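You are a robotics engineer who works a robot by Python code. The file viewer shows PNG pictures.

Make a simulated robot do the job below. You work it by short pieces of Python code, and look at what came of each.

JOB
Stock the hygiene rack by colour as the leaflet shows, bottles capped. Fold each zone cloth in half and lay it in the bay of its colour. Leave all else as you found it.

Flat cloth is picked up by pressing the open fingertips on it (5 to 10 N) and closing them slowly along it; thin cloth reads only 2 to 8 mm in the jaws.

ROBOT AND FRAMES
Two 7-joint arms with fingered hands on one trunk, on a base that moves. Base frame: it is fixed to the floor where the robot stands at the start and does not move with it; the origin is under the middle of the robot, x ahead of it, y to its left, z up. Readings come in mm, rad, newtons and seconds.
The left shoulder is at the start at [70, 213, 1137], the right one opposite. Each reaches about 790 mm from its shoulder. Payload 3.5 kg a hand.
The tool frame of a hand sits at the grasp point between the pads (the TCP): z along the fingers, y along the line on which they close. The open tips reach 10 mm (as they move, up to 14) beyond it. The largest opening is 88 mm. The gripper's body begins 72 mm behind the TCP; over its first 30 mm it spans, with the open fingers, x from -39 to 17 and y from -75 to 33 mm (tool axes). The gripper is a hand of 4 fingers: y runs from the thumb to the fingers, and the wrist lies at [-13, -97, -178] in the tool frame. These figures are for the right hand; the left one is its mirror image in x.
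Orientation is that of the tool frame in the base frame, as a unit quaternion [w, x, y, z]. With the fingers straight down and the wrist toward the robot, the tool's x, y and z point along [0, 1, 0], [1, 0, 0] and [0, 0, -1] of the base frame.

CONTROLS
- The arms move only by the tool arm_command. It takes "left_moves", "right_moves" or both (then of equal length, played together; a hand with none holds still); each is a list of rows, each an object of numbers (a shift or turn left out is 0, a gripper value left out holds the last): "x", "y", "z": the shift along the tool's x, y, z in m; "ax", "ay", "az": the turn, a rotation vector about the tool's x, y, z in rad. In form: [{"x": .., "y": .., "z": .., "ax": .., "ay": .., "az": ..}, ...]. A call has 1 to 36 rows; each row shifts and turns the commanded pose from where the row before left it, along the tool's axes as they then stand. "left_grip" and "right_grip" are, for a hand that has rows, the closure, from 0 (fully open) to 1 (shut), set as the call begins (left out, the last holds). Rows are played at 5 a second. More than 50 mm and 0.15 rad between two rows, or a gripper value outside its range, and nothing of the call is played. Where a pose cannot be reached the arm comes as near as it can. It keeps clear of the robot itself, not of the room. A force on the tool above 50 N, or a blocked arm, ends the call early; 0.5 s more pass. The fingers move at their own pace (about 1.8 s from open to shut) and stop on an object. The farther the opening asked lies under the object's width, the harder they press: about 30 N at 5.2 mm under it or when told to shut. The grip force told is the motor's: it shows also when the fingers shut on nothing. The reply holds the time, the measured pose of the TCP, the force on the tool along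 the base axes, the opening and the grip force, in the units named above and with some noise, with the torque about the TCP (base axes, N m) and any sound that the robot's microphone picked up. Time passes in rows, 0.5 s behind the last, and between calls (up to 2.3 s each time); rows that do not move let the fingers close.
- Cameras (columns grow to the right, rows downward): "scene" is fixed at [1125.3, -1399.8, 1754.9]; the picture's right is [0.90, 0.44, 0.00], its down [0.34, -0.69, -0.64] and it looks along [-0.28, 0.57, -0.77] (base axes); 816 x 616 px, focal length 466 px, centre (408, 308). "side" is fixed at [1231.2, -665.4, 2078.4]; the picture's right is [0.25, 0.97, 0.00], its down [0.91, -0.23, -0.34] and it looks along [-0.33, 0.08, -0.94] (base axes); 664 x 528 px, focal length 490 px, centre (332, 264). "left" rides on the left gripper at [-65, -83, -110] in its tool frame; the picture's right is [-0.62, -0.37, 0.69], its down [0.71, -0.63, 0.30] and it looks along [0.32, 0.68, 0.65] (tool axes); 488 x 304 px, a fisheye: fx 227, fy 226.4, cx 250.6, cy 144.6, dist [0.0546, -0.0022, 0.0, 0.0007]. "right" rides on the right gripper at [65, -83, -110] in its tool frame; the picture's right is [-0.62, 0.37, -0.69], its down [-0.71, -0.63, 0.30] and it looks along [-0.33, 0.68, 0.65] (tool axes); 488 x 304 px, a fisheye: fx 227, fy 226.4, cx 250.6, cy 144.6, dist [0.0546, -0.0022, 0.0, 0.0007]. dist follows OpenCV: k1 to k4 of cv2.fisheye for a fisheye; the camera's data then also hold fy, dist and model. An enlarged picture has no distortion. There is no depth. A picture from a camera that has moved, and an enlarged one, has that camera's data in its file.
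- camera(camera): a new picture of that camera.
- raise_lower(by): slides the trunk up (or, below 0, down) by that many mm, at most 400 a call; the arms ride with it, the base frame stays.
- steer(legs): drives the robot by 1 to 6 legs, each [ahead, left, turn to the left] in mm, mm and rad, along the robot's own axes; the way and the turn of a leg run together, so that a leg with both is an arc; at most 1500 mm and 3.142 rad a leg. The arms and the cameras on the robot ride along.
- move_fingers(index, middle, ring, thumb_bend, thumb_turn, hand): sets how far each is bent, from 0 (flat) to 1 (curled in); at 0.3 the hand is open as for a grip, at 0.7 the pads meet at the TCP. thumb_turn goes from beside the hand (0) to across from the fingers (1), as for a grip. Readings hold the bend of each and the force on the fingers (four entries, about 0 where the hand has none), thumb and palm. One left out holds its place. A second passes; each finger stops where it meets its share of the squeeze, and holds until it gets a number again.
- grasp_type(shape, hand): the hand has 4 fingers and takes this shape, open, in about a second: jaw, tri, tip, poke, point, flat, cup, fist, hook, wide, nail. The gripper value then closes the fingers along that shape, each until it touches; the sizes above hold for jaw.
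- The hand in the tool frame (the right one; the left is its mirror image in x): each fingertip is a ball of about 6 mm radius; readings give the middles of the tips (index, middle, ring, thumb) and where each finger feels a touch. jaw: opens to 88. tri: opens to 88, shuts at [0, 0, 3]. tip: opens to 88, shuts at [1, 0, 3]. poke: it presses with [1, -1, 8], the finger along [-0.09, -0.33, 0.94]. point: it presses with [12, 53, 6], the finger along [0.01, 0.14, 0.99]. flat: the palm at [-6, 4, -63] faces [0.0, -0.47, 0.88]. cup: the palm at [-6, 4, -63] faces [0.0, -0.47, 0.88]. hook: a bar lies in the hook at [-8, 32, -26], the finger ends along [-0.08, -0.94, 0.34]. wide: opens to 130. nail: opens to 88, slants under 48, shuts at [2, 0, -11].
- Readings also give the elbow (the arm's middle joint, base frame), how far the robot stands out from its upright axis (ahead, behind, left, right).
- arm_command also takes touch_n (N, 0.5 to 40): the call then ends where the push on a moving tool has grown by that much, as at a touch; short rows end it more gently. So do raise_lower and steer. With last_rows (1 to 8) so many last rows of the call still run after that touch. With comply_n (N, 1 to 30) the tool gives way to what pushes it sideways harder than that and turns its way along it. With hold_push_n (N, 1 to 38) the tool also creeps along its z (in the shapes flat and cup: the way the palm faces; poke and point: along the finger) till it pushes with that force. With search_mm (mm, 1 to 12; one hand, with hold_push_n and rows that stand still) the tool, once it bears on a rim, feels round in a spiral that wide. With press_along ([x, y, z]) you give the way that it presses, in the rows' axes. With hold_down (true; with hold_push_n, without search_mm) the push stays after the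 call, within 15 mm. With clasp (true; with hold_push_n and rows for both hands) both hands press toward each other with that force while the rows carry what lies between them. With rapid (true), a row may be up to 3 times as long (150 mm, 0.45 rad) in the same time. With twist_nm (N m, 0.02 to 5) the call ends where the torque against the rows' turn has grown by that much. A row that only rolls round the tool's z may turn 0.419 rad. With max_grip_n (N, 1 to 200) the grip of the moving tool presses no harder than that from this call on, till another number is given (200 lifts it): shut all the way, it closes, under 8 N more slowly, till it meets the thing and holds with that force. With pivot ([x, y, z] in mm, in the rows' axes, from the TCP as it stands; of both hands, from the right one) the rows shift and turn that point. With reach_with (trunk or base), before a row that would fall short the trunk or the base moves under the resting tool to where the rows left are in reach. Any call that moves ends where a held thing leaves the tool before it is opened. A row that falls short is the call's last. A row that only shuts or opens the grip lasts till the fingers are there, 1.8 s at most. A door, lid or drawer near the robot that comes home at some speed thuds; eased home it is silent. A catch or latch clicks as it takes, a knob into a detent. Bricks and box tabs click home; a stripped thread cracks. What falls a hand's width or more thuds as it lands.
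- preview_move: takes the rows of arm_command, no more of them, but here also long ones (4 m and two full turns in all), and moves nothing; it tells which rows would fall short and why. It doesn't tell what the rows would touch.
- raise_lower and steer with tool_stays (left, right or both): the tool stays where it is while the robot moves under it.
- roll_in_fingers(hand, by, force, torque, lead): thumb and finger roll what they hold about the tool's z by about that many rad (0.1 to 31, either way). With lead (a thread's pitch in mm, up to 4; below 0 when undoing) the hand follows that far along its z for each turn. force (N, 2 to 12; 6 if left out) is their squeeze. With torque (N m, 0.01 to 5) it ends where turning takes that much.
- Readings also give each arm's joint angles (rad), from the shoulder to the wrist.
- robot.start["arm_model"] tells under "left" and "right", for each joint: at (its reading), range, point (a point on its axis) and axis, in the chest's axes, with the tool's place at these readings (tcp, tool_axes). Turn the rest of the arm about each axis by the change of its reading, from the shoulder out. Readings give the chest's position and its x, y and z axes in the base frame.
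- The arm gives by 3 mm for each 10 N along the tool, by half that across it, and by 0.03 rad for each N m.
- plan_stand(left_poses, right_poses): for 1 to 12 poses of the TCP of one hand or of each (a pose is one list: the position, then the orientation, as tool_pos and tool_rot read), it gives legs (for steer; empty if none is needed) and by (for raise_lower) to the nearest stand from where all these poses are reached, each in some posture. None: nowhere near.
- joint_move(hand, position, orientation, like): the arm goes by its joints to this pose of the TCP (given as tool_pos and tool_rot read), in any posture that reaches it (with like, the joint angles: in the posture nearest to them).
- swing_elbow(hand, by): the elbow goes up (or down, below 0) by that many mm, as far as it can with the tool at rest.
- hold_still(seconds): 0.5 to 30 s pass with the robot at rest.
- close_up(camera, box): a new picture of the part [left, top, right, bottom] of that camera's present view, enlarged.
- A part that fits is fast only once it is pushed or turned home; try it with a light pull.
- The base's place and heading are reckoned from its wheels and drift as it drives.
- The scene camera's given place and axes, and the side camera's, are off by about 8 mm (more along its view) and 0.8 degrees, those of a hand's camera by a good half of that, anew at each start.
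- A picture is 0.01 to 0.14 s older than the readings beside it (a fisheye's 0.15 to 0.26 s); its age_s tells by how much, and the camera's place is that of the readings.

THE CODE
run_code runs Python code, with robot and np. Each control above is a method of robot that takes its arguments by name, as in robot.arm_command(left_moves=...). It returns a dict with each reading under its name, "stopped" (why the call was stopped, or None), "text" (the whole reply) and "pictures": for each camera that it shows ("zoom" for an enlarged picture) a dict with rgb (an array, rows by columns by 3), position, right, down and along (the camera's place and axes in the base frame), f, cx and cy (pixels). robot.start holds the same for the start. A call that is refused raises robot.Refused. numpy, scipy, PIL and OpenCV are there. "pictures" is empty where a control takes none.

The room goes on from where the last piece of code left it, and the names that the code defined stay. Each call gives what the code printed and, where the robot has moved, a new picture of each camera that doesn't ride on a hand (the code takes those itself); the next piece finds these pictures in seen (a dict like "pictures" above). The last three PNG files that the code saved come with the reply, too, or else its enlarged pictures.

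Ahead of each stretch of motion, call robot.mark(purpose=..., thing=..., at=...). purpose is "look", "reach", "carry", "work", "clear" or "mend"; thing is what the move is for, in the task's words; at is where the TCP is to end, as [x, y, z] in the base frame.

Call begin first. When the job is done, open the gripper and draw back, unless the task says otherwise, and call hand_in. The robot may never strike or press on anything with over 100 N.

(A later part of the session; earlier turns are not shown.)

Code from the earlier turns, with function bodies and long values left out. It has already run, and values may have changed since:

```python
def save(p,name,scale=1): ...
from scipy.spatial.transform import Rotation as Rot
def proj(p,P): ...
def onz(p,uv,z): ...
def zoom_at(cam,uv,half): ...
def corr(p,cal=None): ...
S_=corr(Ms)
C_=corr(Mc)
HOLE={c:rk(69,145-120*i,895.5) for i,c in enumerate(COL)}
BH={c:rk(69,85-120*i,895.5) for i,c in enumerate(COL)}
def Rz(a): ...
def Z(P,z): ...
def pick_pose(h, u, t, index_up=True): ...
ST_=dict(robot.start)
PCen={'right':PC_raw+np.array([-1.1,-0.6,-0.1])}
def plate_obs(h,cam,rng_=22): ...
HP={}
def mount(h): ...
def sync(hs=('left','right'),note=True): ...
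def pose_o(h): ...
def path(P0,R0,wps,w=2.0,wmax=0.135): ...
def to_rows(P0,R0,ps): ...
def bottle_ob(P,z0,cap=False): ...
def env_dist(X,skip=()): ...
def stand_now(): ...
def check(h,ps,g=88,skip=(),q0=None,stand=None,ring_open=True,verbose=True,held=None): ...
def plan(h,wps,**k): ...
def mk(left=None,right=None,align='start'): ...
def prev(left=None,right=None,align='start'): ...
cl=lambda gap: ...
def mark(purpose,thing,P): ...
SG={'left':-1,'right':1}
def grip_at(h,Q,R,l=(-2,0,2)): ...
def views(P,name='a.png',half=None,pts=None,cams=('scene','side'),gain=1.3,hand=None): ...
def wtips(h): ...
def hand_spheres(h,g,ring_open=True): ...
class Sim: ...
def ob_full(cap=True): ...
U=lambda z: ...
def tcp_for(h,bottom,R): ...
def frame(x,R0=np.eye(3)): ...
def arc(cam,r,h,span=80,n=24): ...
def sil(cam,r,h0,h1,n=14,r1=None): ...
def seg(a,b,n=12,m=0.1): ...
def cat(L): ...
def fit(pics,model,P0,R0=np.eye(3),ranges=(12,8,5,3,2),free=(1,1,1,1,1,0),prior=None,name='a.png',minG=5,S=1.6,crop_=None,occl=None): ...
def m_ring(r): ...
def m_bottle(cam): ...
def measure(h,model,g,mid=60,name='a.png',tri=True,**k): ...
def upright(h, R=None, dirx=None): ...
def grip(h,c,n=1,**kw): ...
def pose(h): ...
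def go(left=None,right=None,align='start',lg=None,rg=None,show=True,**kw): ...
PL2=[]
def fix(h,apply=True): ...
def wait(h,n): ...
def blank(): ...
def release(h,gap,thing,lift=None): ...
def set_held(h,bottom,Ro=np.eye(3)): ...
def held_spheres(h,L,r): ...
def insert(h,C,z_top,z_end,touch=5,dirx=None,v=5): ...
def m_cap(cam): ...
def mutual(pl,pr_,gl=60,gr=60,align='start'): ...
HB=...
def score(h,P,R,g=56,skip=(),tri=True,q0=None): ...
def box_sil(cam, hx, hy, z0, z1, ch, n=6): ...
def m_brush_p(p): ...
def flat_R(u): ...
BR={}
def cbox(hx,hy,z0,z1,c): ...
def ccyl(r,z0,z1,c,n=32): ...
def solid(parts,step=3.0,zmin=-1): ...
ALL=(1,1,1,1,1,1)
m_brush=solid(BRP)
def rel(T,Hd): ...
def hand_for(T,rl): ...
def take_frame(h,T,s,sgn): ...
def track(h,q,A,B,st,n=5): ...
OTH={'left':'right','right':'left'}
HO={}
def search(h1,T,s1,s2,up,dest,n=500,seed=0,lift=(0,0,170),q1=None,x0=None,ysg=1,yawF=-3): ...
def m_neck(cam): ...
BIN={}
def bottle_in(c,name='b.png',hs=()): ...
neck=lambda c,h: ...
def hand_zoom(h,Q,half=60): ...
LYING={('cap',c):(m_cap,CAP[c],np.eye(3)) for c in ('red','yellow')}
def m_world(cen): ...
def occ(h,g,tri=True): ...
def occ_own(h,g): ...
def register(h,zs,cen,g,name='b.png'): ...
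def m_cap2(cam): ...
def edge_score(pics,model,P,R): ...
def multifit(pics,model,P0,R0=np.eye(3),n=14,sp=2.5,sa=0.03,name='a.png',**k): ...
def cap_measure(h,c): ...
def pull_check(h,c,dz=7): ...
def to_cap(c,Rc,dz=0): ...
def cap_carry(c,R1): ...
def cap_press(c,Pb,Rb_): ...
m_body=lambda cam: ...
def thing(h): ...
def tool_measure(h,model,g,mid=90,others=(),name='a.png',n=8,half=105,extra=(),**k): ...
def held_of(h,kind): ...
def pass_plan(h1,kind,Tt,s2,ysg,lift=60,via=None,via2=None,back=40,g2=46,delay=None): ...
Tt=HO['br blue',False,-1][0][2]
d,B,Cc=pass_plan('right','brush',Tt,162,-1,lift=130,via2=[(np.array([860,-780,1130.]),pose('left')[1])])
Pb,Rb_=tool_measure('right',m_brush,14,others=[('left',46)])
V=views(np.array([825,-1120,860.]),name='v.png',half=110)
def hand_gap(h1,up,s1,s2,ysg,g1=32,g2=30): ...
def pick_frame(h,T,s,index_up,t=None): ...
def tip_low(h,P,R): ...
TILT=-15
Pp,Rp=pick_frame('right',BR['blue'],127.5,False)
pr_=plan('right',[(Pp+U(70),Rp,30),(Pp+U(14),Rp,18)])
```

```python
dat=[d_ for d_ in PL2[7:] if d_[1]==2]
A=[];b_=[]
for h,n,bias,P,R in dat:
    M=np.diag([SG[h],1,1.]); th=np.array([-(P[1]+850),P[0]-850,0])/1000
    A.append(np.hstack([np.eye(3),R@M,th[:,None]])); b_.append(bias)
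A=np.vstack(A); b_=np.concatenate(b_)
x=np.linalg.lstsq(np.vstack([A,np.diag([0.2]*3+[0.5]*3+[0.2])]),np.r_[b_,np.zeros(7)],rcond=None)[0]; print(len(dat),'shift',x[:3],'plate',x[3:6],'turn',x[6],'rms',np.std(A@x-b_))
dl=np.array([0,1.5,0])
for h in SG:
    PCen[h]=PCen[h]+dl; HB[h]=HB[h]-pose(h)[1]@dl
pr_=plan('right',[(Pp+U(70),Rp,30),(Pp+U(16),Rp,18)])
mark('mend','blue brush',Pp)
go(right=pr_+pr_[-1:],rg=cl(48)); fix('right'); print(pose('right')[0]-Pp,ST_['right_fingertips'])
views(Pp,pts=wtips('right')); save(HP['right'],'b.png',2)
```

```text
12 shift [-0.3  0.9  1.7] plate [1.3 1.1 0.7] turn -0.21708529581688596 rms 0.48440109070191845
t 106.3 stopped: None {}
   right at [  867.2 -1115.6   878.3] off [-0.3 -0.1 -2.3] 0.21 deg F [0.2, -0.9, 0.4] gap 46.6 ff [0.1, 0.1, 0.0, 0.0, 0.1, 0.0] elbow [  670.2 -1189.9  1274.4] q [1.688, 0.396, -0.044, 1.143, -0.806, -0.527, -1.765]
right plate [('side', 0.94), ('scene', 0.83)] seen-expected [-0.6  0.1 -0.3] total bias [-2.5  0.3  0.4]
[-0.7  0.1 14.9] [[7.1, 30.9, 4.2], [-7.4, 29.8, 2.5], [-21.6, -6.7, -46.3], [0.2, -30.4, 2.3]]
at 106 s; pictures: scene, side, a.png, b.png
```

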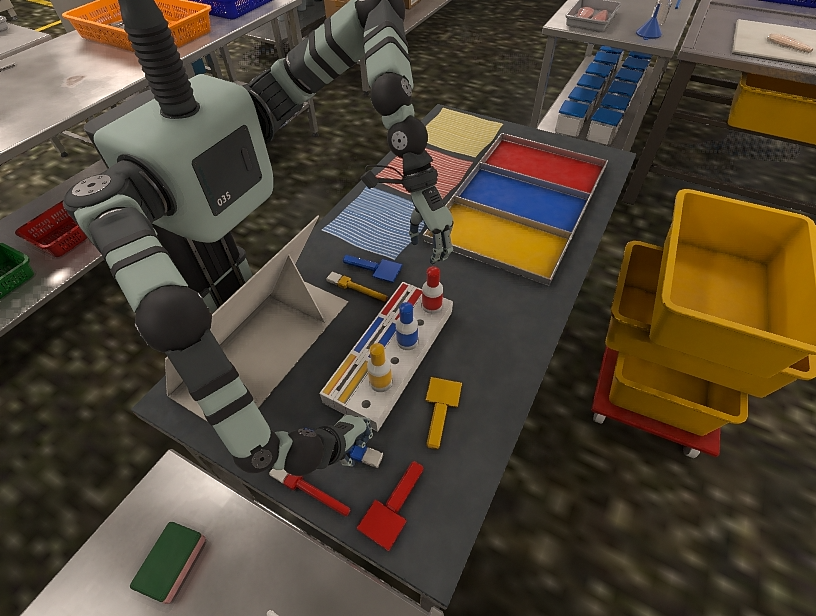

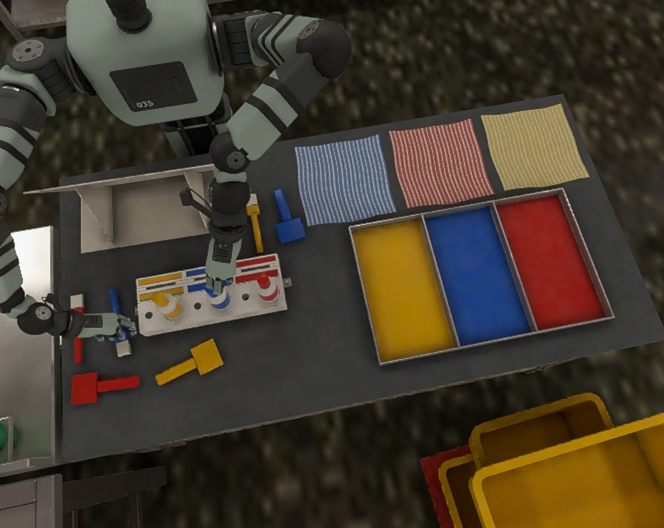

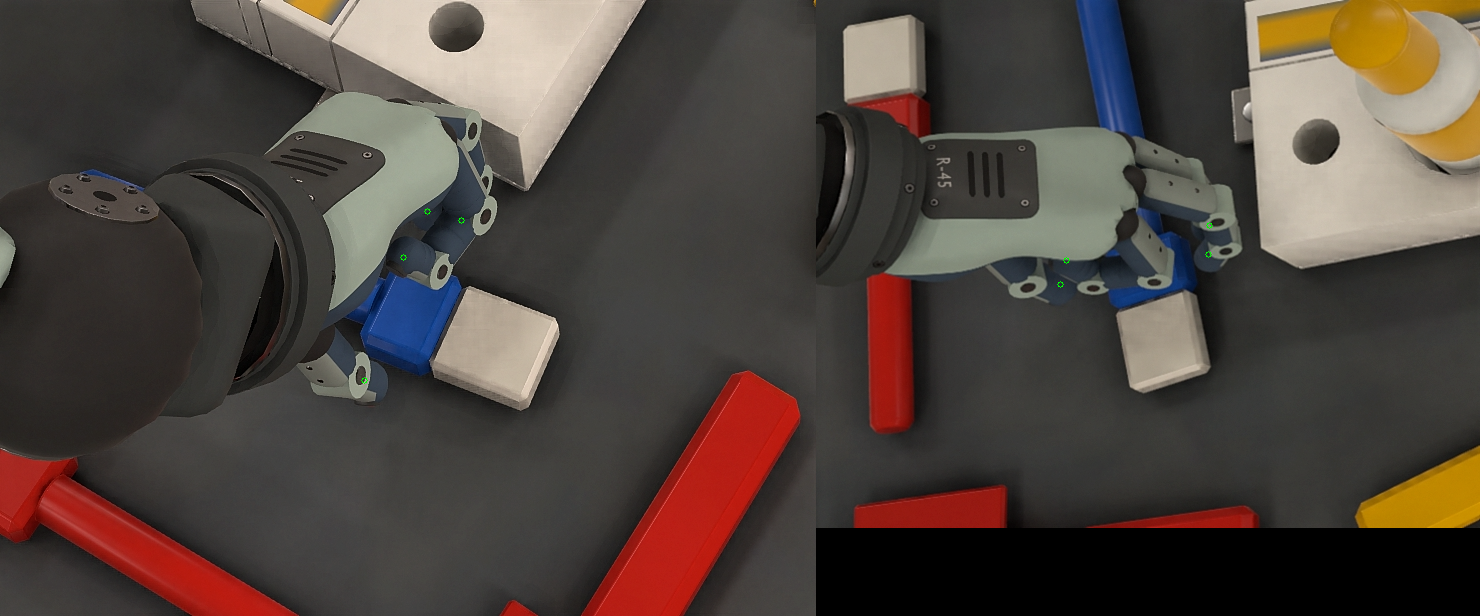

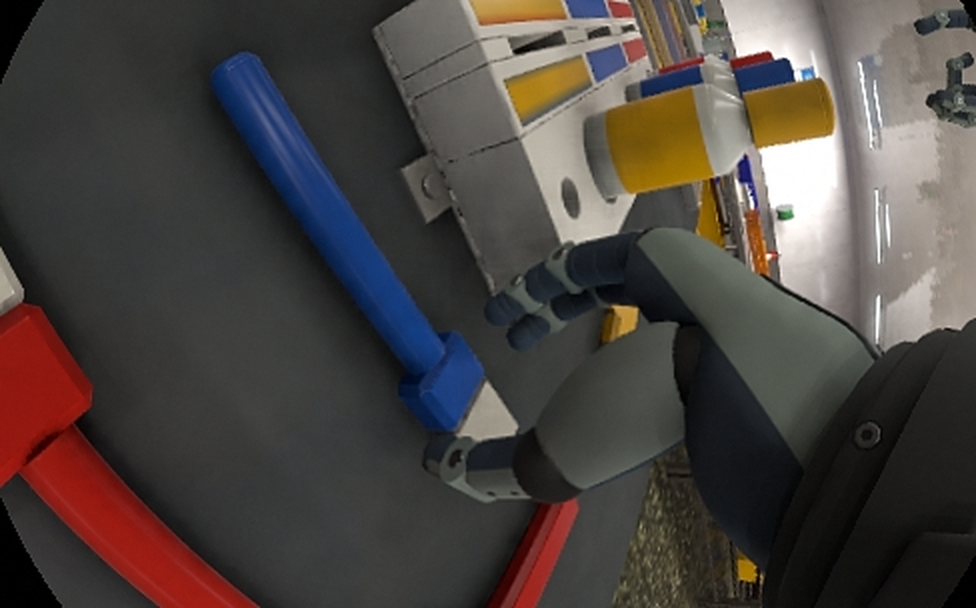

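```python
for h in SG:
    dl=np.array([1.2*SG[h],0,0.4]); PCen[h]=PCen[h]+dl; HB[h]=HB[h]-pose(h)[1]@dl
def settle_pick(h,Pp,Rp,table,force=12):
    Pp=Pp+U(table+0.9-tip_low(h,Pp,Rp))
    r=go(**{h:plan(h,[(Pp+U(7),Rp,6),(Pp,Rp,4)],w=1)},touch_n=4)
    return grip(h,1,n=1,max_grip_n=force)
r=settle_pick('right',Pp,Rp,851.2)
set_held('right',*BR['blue']); LYING.pop(('brush','blue'))
Pb,Rb_=tool_measure('right',m_brush,32,free=(1,1,1,0,0,1))
print('tips along the brush',(wtips('right')-Pb)@Rb_)
save(HP['right'],'b.png',2)
```

```text
t 107.5 stopped: None {}
   right at [  867.4 -1115.8   863.5] off [ 0.1 -0.5 -0.7] 0.24 deg F [-0.2, 0.5, 1.7] gap 46.6 ff [1.1, 0.0, 0.0, 0.1, 0.0, 0.0] elbow [  668.4 -1190.6  1255.8] q [1.634, 0.4, -0.023, 1.087, -0.806, -0.532, -1.763]
t 108.8 stopped: None {}
   right at [  867.2 -1115.9   864. ] off [-0.5 -0.2  1.6] 0.21 deg F [0.1, 1.2, 2.1] gap 26.7 ff [3.4, 0.0, 0.0, 0.0, 1.0, 0.0] elbow [  668.5 -1190.   1258.3] q [1.634, 0.4, -0.021, 1.089, -0.808, -0.532, -1.763]
   tips [[6.5, 18.5, 4.2], [-6.5, 20.0, 3.8], [-21.6, -6.7, -46.3], [0.9, -24.2, 2.7]] touch [[10.0, 17.4, 7.9], None, None, [0.3, -19.0, 3.2]]
[(np.float64(37.6), [741.4, -1126.5, 859.6]), (np.float64(37.5), [741.4, -1126.5, 859.7]), (np.float64(37.5), [741.4, -1126.5, 859.6]), (np.float64(37.5), [741.4, -1126.5, 859.6])]
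fit [  741.5 -1126.5   859.6] axis [0.9977, 0.0677, 0.0002] n [46, 83] inl 0.85 sd [0.1, 0.12, 0.22, 0.11]
   vs expected [ 0.2 -1.1 -0.6] turned deg [ 1.   0.1 -0.5] x [-0.068, 0.998, 0.018]
tips along the brush [[ 20.5  -1.7 120.8]
 [ 22.2   2.  133.3]
 [ -3.7  54.7 135.2]
 [-22.1   1.9 126.2]]
at 109 s; pictures: scene, side, v.png, a.png, b.png
```

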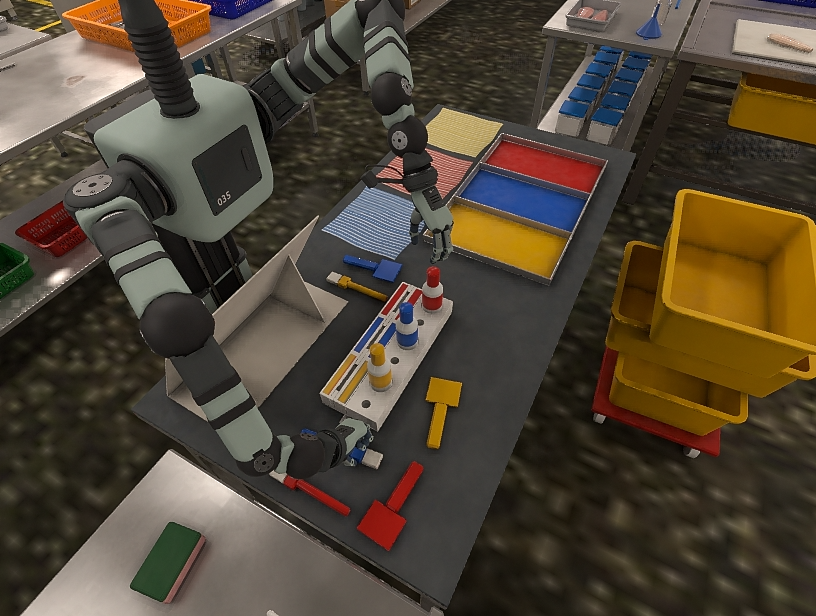

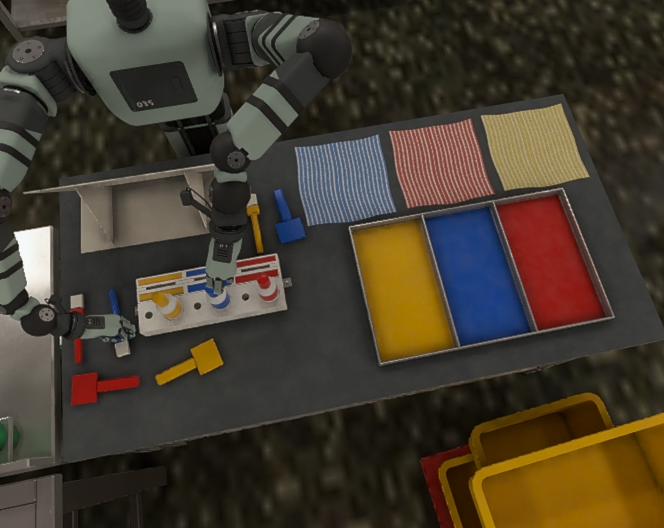

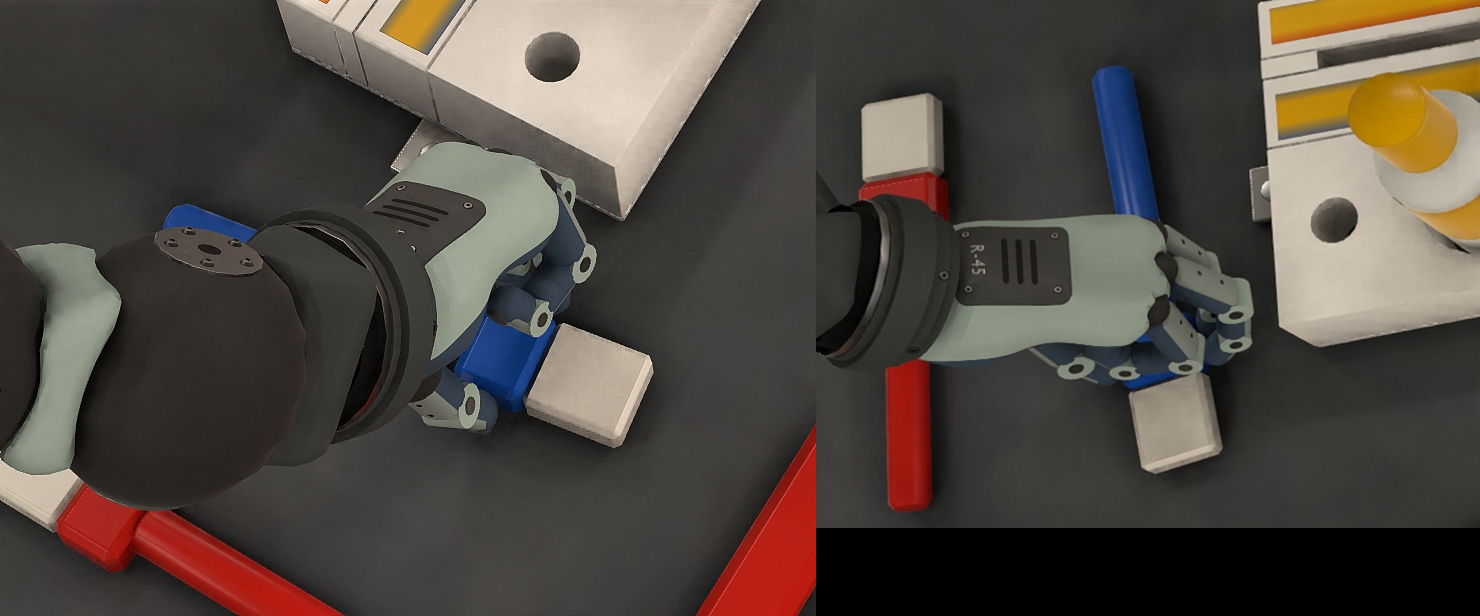

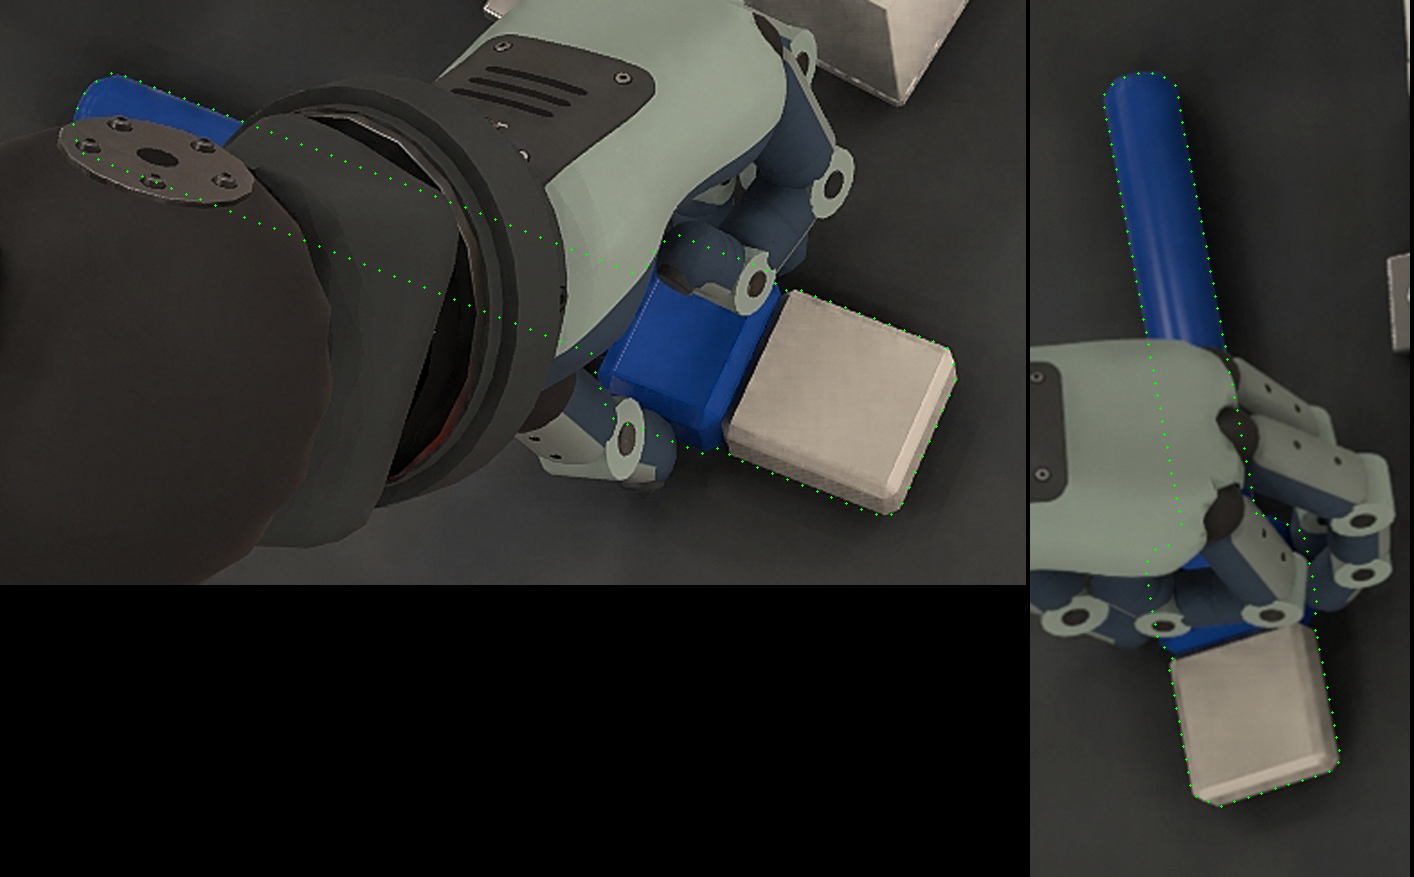

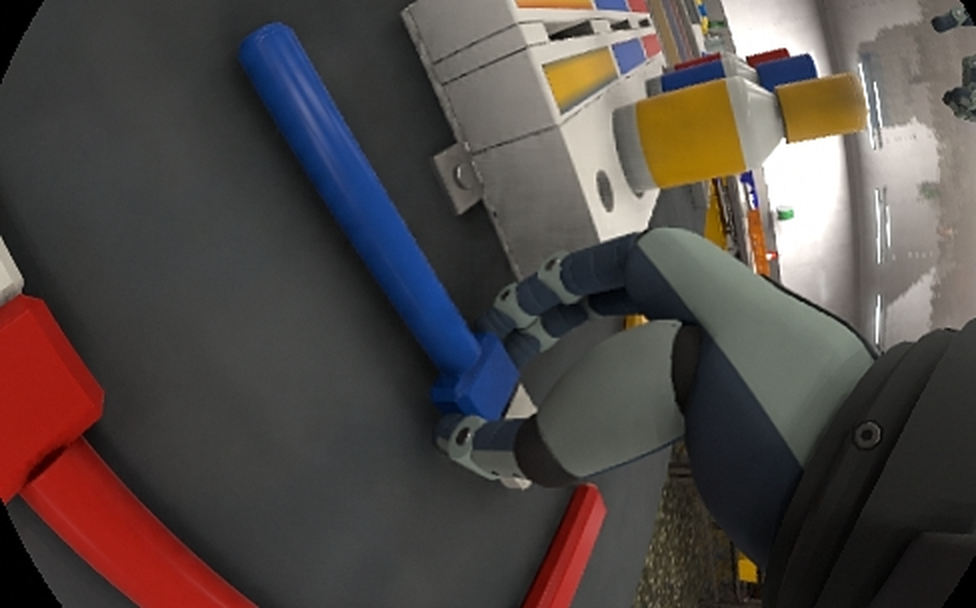

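```python
P,R=pose('right')
r=go(right=[(P+U(1.2),R)]*4,rg=1,max_grip_n=12); print(ST_['right_grip_force'],r.get('right_touch'),ST_['right_fingertips'])
if min(ST_['right_finger forces'][0],ST_['right_finger forces'][1])>2:
    P,R=pose('right'); ps=plan('right',[(P+U(25),R,10)])
    r=go(right=ps+ps[-1:]); print(ST_['right_grip_force'],r.get('right_touch'),ST_['right_fingertips'])
    Pb,Rb_=tool_measure('right',m_brush,32)
    print('tips along the brush',(wtips('right')-Pb)@Rb_)
```

```text
t 110.0 stopped: None {}
   right at [  867.4 -1116.1   864.7] off [ 0.6 -0.8 -1.4] 0.13 deg F [0.4, 0.2, 0.2] gap 25.4 ff [4.8, 4.6, 0.1, 0.0, 8.7, 0.0] elbow [  668.5 -1190.   1258.3] q [1.635, 0.4, -0.024, 1.091, -0.806, -0.531, -1.763]
8.7 [[8.2, 15.2, 4.2], [-6.8, 14.0, 4.5], None, [-0.1, -17.7, 2.9]] [[6.5, 18.5, 4.2], [-7.6, 18.7, 3.1], [-21.1, -5.0, -52.7], [0.4, -21.6, 1.5]]
t 111.4 stopped: None {}
   right at [  867.1 -1116.    889.8] off [-0.9  0.4  0.3] 0.10 deg F [0.0, -0.8, -0.4] gap 25.4 ff [3.9, 4.8, 0.0, 0.1, 8.6, 0.1] elbow [  668.6 -1187.6  1285.9] q [1.733, 0.393, -0.068, 1.183, -0.812, -0.525, -1.761]
8.2 [[8.3, 13.6, 3.6], [-7.0, 14.1, 4.5], None, [0.5, -18.5, 3.2]] [[7.8, 18.2, 3.6], [-7.6, 18.7, 3.1], [-20.7, -3.8, -55.1], [0.4, -21.6, 1.5]]
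[(np.float64(36.2), [740.5, -1125.6, 884.6]), (np.float64(36.2), [740.5, -1125.6, 884.5]), (np.float64(36.1), [740.5, -1125.6, 884.5]), (np.float64(36.1), [740.5, -1125.6, 884.5])]
fit [  740.5 -1125.6   884.5] axis [0.9978, 0.0643, 0.0164] n [45, 84] inl 0.89 sd [0.16, 0.11, 0.27, 2.04, 0.26, 0.09]
   vs expected [-0.9  0.8 -1. ] turned deg [ 9.2 -0.4 -0.1] x [-0.066, 0.982, 0.176]
tips along the brush [[ 18.9  -5.6 120.2]
 [ 20.3  -1.5 135. ]
 [  8.6  61.1 133.9]
 [-19.5   5.2 127.2]]
at 111 s; pictures: scene, side, v.png, a.png
```

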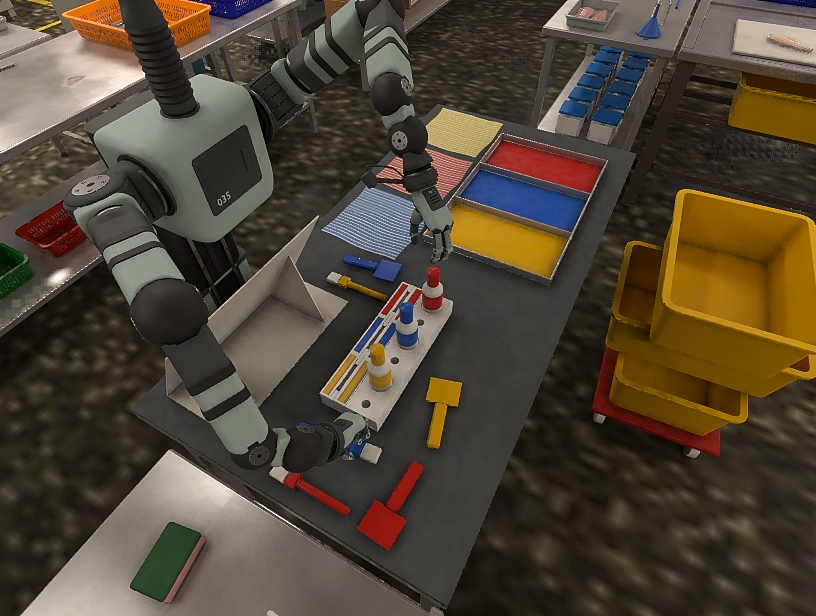

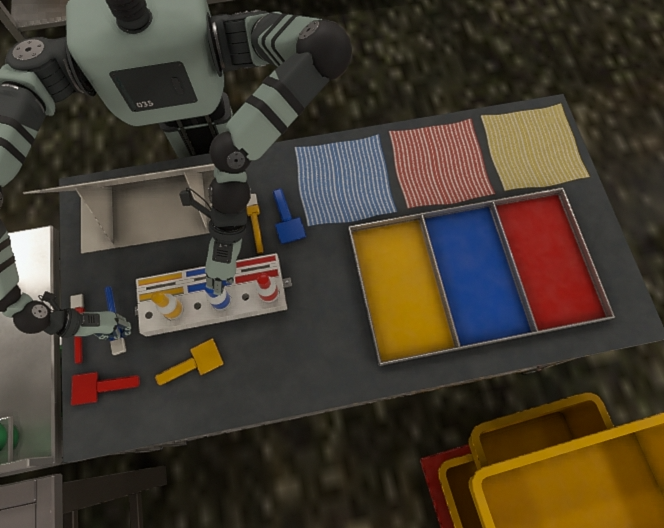

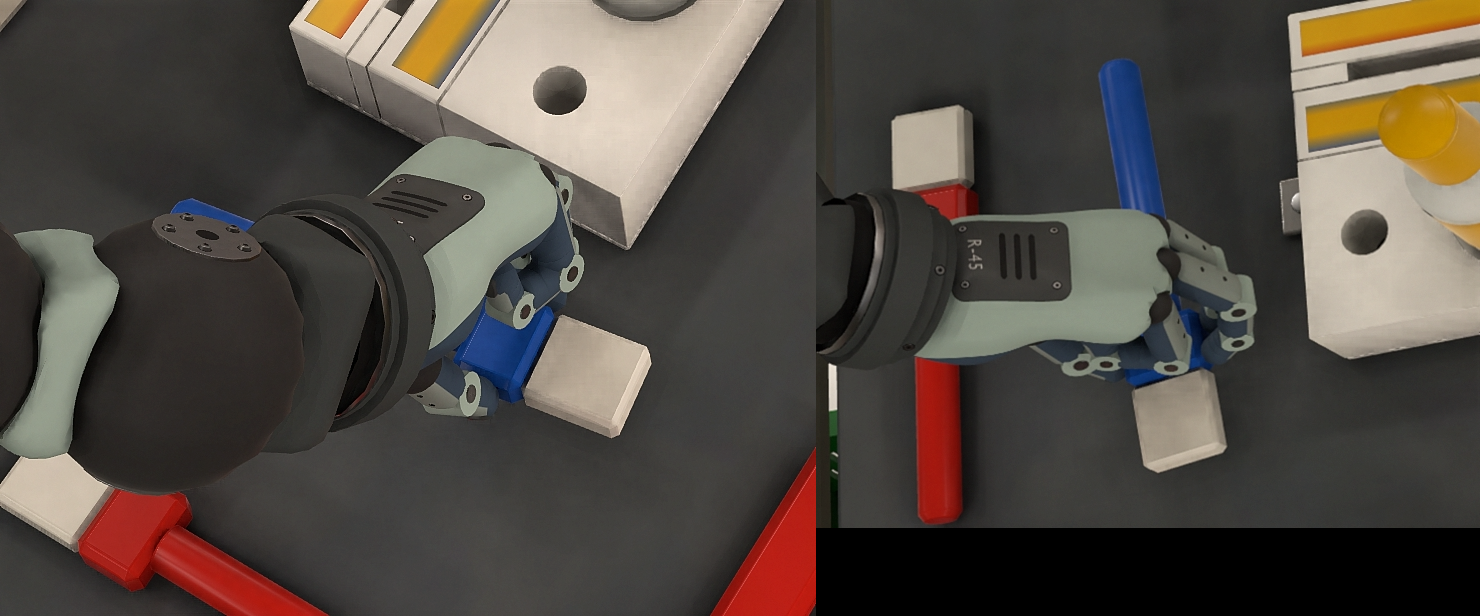

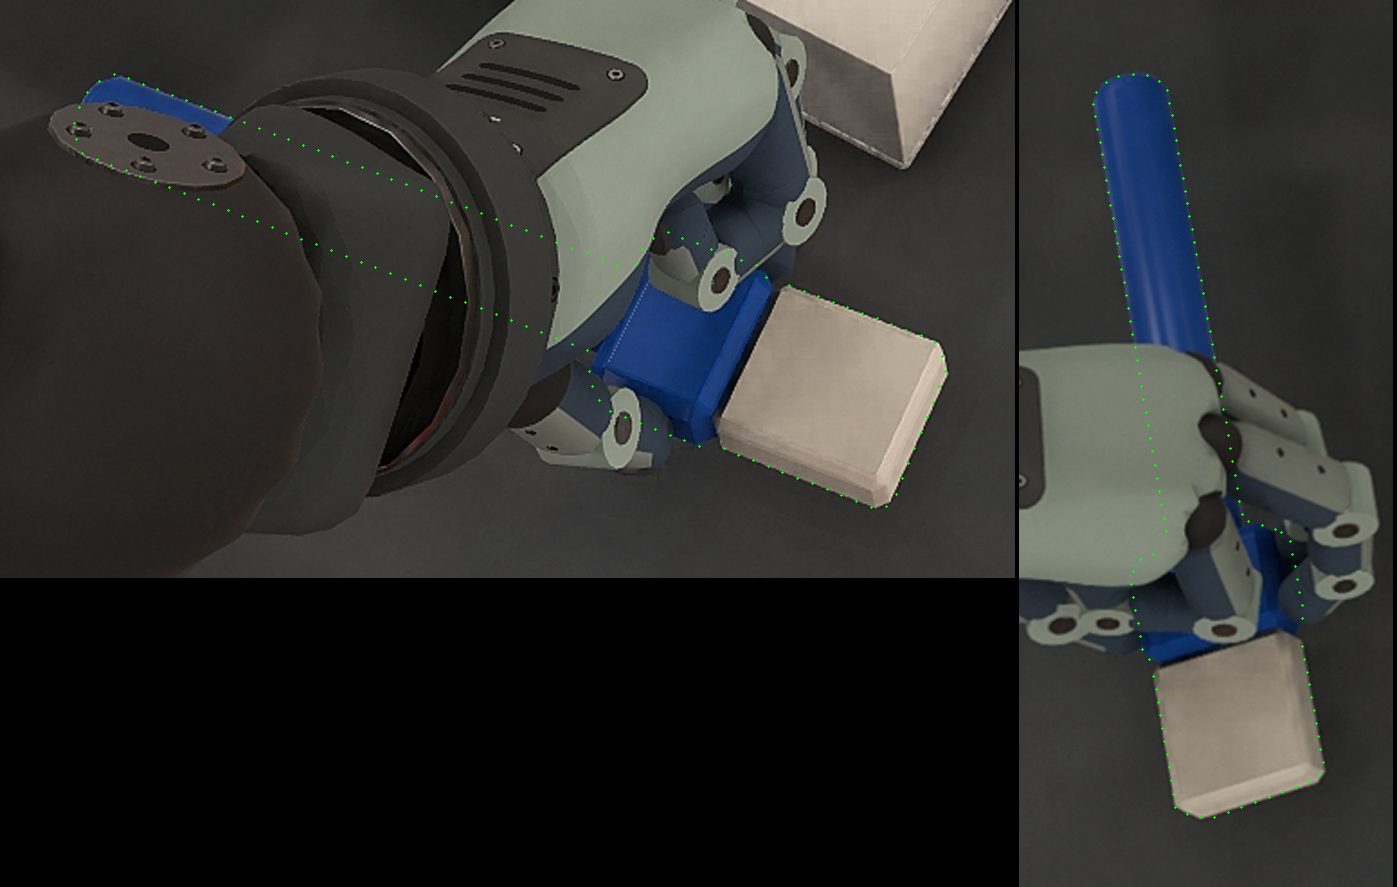

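```python
def mk_brush(p): return solid([ccyl(8,0,115,2.5),cbox(p[0],p[1],115,140,p[2]),cbox(p[3],p[4],140,175,p[5])],step=3)
def subp(p,P,R=260):
    u,v=proj(p,P).astype(int); q=dict(p); q['rgb']=p['rgb'][max(v-R,0):v+R,max(u-R,0):u+R]; q['cx']=p['cx']-max(u-R,0); q['cy']=p['cy']-max(v-R,0); return q
B0={'red':BR['red'],'yellow':BR['yellow'],'blue':(np.array([731.1,-1115.9,860.2]),flat_R([0.9987,-0.0519,0]))}
PI={c:[subp(p,T[0]+T[1][:,2]*140,140) for p in (S_,C_)] for c,T in B0.items()}
from scipy.optimize import minimize
def sc_(p): return -sum(edge_score(PI[c],lambda cam:(lambda X,T:(X[X[:,2]>112],T[X[:,2]>112]))(*mk_brush(p)(cam)),*B0[c]).sum() for c in B0)
p0=np.array([16,9,3,15,7,2.]); print(sc_(p0))
for it_ in range(2):
    for i in range(6):
        c_=[p0+np.eye(6)[i]*s for s in (-1,-0.5,0,0.5,1)]; p0=min(c_,key=sc_)
print(p0,sc_(p0))
m_brush=mk_brush(p0)
for c in B0: print(fit([S_,C_],m_brush,*B0[c],name=None,ranges=(3,2),free=ALL)[1][:,0].round(3).tolist())
set_held('right',Pb,flat_R(Rb_[:,2]))
Tt=HO['br blue'][0][2]
d,B,Cc=pass_plan('right','brush',Tt,165,-1,lift=110,g2=36)
```

```text
-176.74492123157708
[15.5  9.   3.  14.5  7.   2. ] -178.30354379635185
fit [  907.9 -1224.2   860.5] axis [-0.9983, 0.059, -0.0009] n [125, 126] inl 0.95 sd [0.11, 0.06, 0.19, 3.06, 0.26, 0.07]
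[-0.059, -0.992, 0.114]
fit [ 734.4 -733.1  859.5] axis [-0.9992, 0.0391, -0.0017] n [119, 120] inl 0.87 sd [0.14, 0.1, 0.19, 1.75, 0.24, 0.15]
[-0.039, -0.999, 0.022]
fit [  731.1 -1115.9   860.3] axis [0.9986, -0.0523, -0.0008] n [128, 128] inl 0.96 sd [0.1, 0.07, 0.18, 3.5, 0.27, 0.08]
[0.052, 0.999, -0.015]
right 15 rows; ik err 0.1 arm-stand 108 lim 0.39 {'table': (31, 0), 'rack': (32, 0)} q end [2.58, 0.01, -0.24, 2.04, -0.94, -0.1, -2.49]
left 15 rows; ik err 0.1 arm-stand 188 lim 0.30 {} q end [2.06, -0.09, 1.02, 0.75, 1.02, -1.0, 0.06]
thing to taker 29
hand to hand (54, 14)
preview: every row is in reach
left
at 111 s; pictures: scene, side
```

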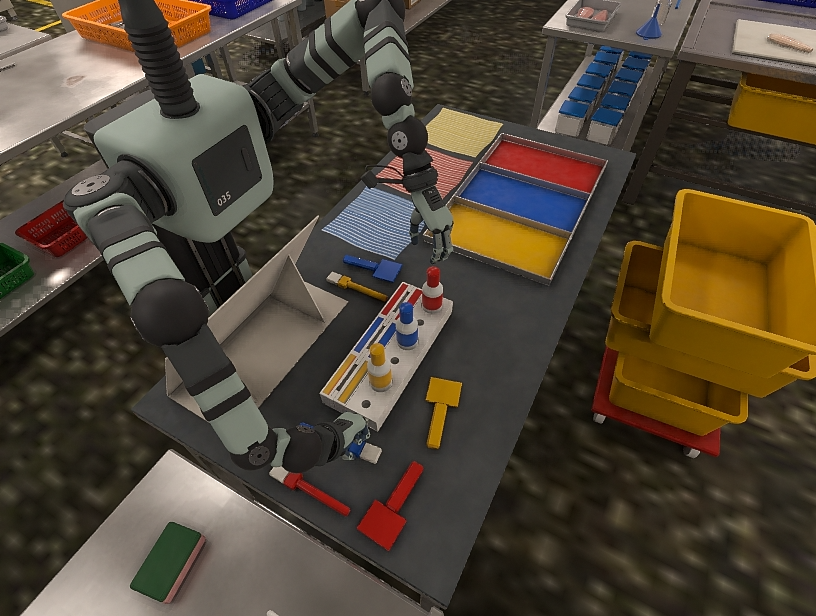

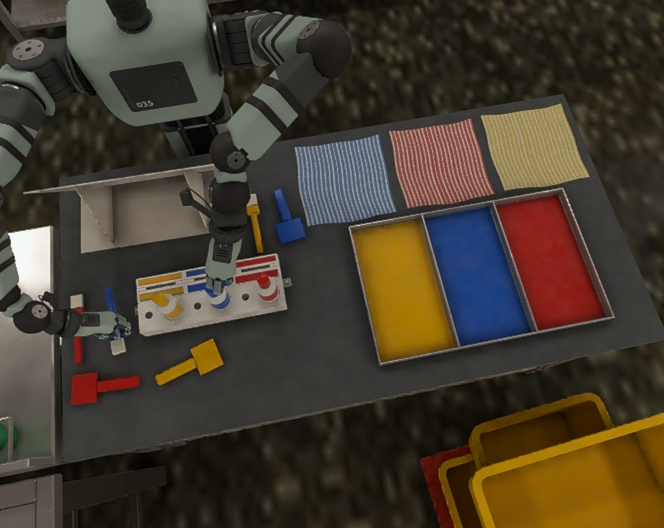

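```python
def brush_measure(h,g,**k):
    b,Ro=thing(h); Pb,Rb_=tool_measure(h,m_brush,g,**k)
    ax=np.cross(Ro[:,2],Rb_[:,2]); Rk=Rot.from_rotvec(ax).as_matrix()@Ro
    roll=Rot.from_matrix(Rk.T@Rb_).as_rotvec()[2]; Rk=Rk@Rz(roll*(0.3 if abs(roll)<0.25 else 0.8)); set_held(h,Pb,Rk); return Pb,Rk
mark('carry','blue brush',B[0])
r=go(d['left'],d['right'],lg=cl(36))
if r['stopped'] is None:
    fix('left'); fix('right')
    Pb,Rb_=brush_measure('right',32,others=[('left',36)])
    save(HP['left'],'b.png',2)
```

```text
t 115.2 stopped: None {}
   left at [ 899.4 -937.1 1198.2] off [ 0.3  0.5 -1.5] 0.35 deg F [-0.8, 0.4, 0.1] gap 36.1 ff [0.0, 0.1, 0.1, 0.0, 0.0, 0.0] elbow [ 686.2 -690.7 1398. ] q [2.075, -0.063, 1.035, 0.808, 0.995, -0.977, 0.091]
   right at [ 851.5 -980.9 1149.6] off [-0.8  0.1 -0. ] 0.11 deg F [-0.1, 0.2, 0.2] gap 25.4 ff [3.8, 4.8, 0.1, 0.0, 8.5, 0.0] elbow [  579.5 -1081.5  1503.4] q [2.592, 0.017, -0.222, 2.056, -0.915, -0.098, -2.503]
left plate [('side', 0.77)] seen-expected [ 0.2 -1.   0.2] total bias [-0.1 -0.6  1. ]
right plate not seen
[(np.float64(36.8), [788.7, -1056.8, 1073.7]), (np.float64(36.3), [786.7, -1054.7, 1069.5]), (np.float64(36.3), [786.6, -1054.7, 1069.5]), (np.float64(36.2), [786.6, -1054.7, 1069.5])]
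fit [  789.  -1057.   1074.3] axis [0.5478, 0.5476, 0.6325] n [103, 12] inl 0.94 sd [0.18, 0.28, 0.36, 0.46, 0.39, 0.48]
   vs expected [ 3.5 -3.   4.9] turned deg [-1.9 -3.3 -4.2] x [-0.34, 0.837, -0.43]
at 115 s; pictures: scene, side, v.png, a.png, b.png
```

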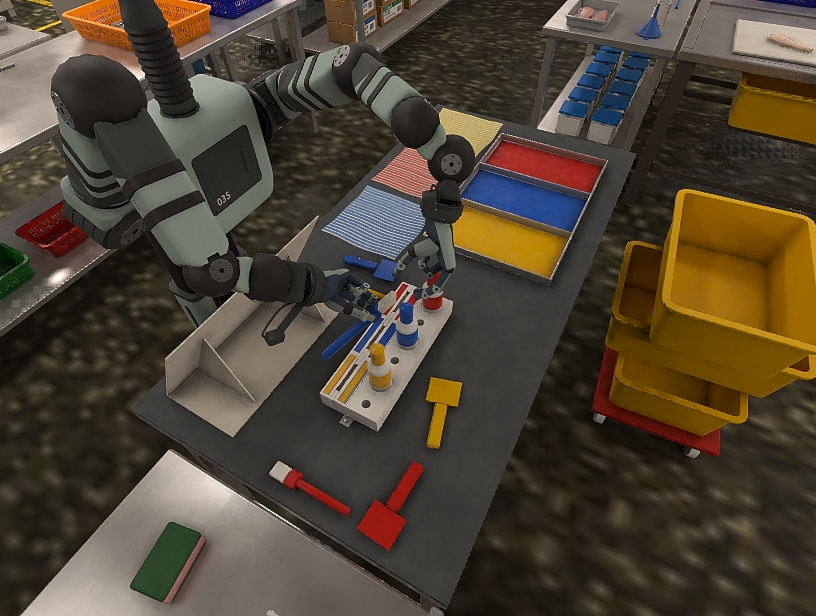

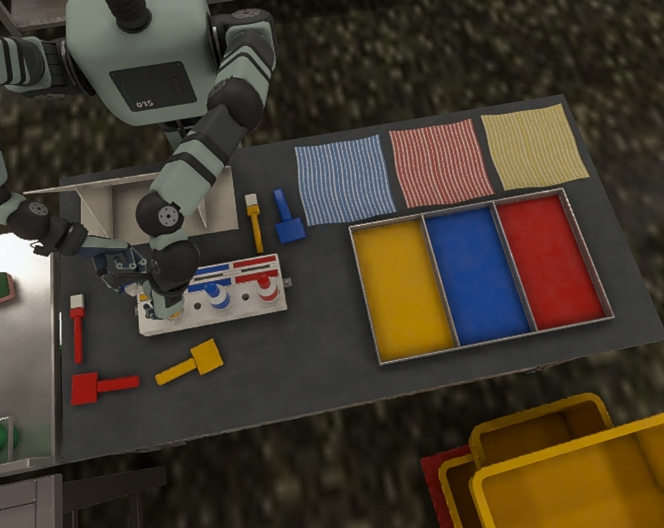

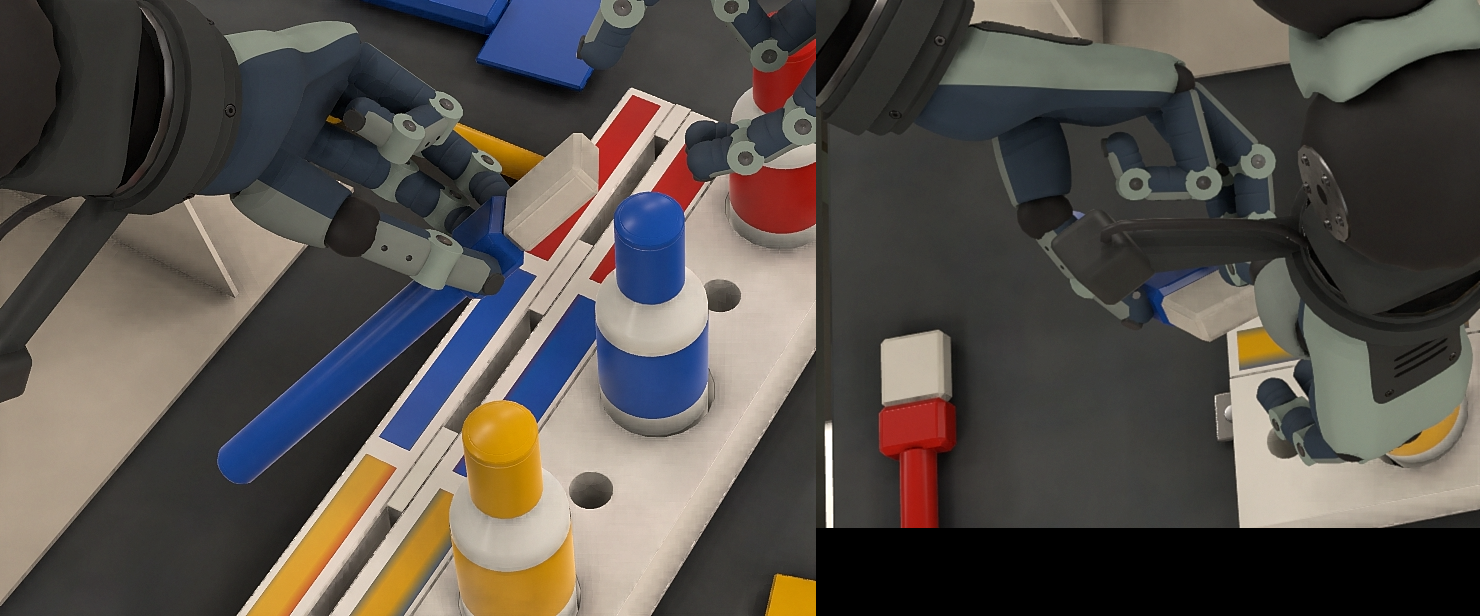

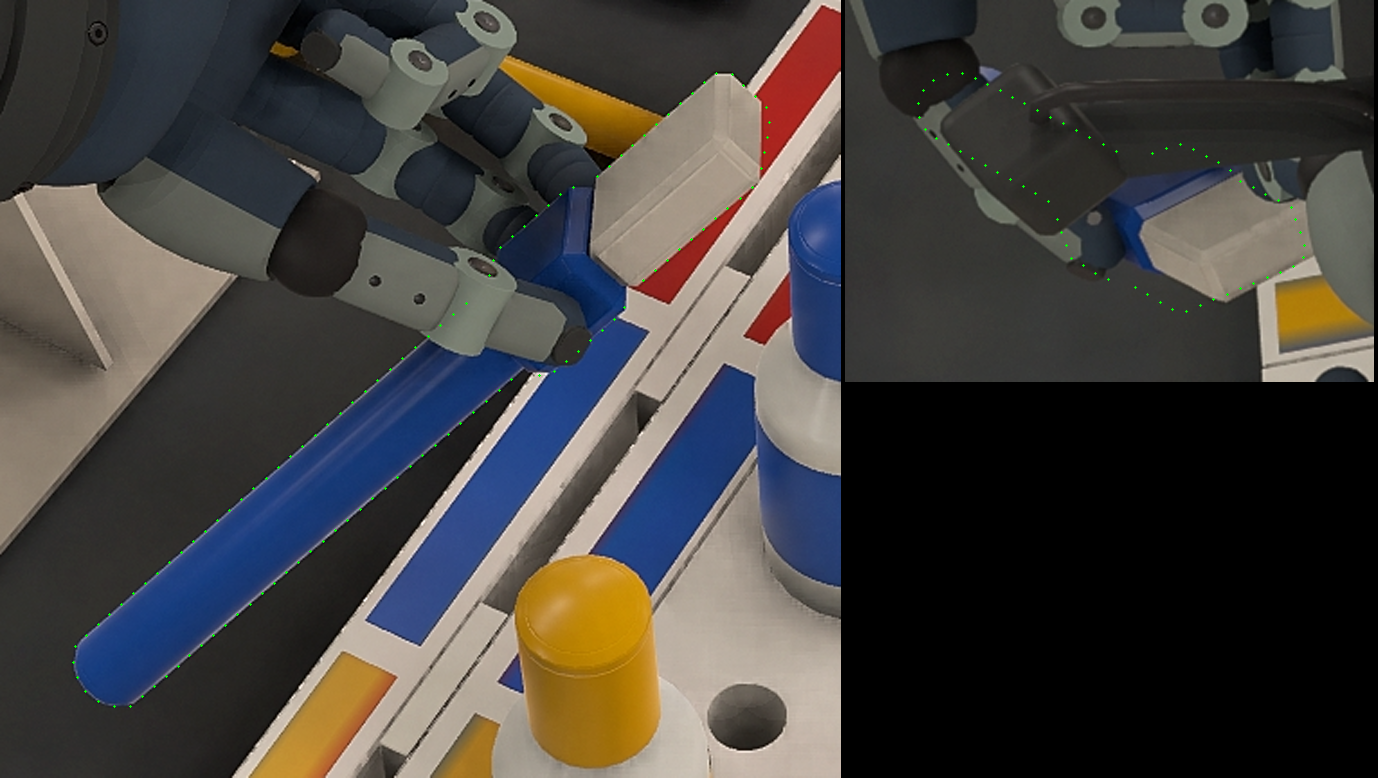

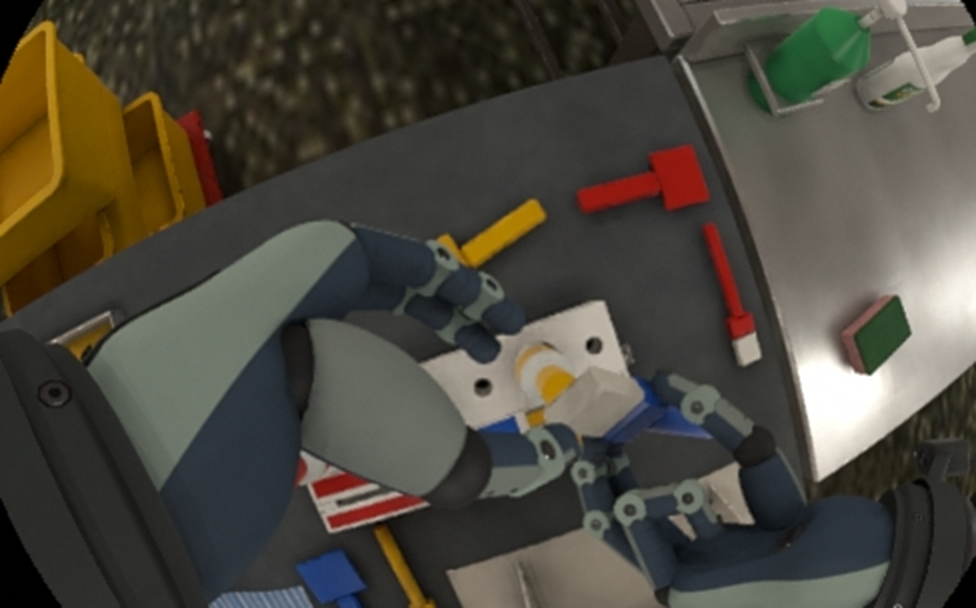

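```python
MNT={'left':[],'right':[]}
def hand_zoom(h,Q,half=60):
    t,Rm=mount(h); P,R=pose(h)
    def place(z):
        q=dict(z); q['position']=P+R@t; q['right'],q['down'],q['along']=(R@Rm).T; q=corr(q)
        if MNT[h]:
            q['position']=P+R@np.mean([m[0] for m in MNT[h]],0); q['right'],q['down'],q['along']=(R@Rot.from_matrix([m[1] for m in MNT[h]]).mean().as_matrix()).T
        return q
    return place(zoom_at(h,proj(place(HP[h]),np.array(Q,float)),half))
def store_mount(h,z):
    P,R=pose(h); MNT[h].append((R.T@(z['position']-P),R.T@np.array([z['right'],z['down'],z['along']]).T)); print('   mount',h,[m[0] for m in MNT[h]])
for c in ('blue','red'):
    V=views(Z(HOLE[c],945),name='v.png'); BIN[c]=fit(list(V.values()),m_body,Z(HOLE[c],854),name=None,prior=[1.5,1.5,1,0.2,0.2,1],ranges=(6,4,2))
def m_capped(cam): 
    X,T=m_cap2(cam-U(123)); return cat([m_body(cam),(X+U(123),T)])
m_neck=m_capped
b0=hand_for(Tt,(np.zeros(3),np.eye(3)))
Pl,Rl=pose('left')
zw=hand_zoom('left',np.array([860,-1010,890.]),125); zh=hand_zoom('left',Tt[0]+Tt[1][:,2]*150,55)
zw2,zh2=register('left',[zw,zh],np.array([860,-1000,900.]),36)
P,R=pose('left'); print('camera in tool',R.T@(zw2['position']-P))
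set_held('right',*Tt)
Pb,Rb_=tool_measure('right',m_brush,32,extra=[zh2],occl=None,n=10,prior=[4,4,4,3,3,3])
```

```text
fit [ 850.  -851.4  853.9] axis [0.0, 0.0005, 1.0] n [75, 75] inl 0.90 sd [0.14, 0.16, 0.16, 0.18, 0.16]
fit [ 859.4 -732.6  853.9] axis [0.0012, 0.0012, 1.0] n [68, 74] inl 0.92 sd [0.22, 0.27, 0.19, 0.32, 0.27]
fit [ 857.3 -998.6  902.7] axis [-0.0026, -0.0009, 1.0] n [617, 147] inl 0.91 sd [0.07, 0.06, 0.21, 0.06, 0.11, 0.06]
   camera moved [ 4.3 -1.5 -2.9] deg [-0.05, 0.15, -0.39]
camera in tool [ -66.   -77.8 -108.7]
[(np.float64(54.9), [786.4, -1054.0, 1068.9]), (np.float64(54.9), [786.4, -1054.0, 1068.9]), (np.float64(54.9), [786.4, -1054.0, 1068.9]), (np.float64(54.9), [786.4, -1054.0, 1068.9])]
fit [  786.4 -1054.   1069. ] axis [0.545, 0.5636, 0.6208] n [109, 24, 45] inl 0.85 sd [0.14, 0.27, 0.27, 0.35, 0.33, 0.37]
   vs expected [ 0.7  0.  -0.3] turned deg [-2.4 -2.6 -3.1] x [-0.359, 0.826, -0.434]
at 115 s; pictures: b.png, v.png
```

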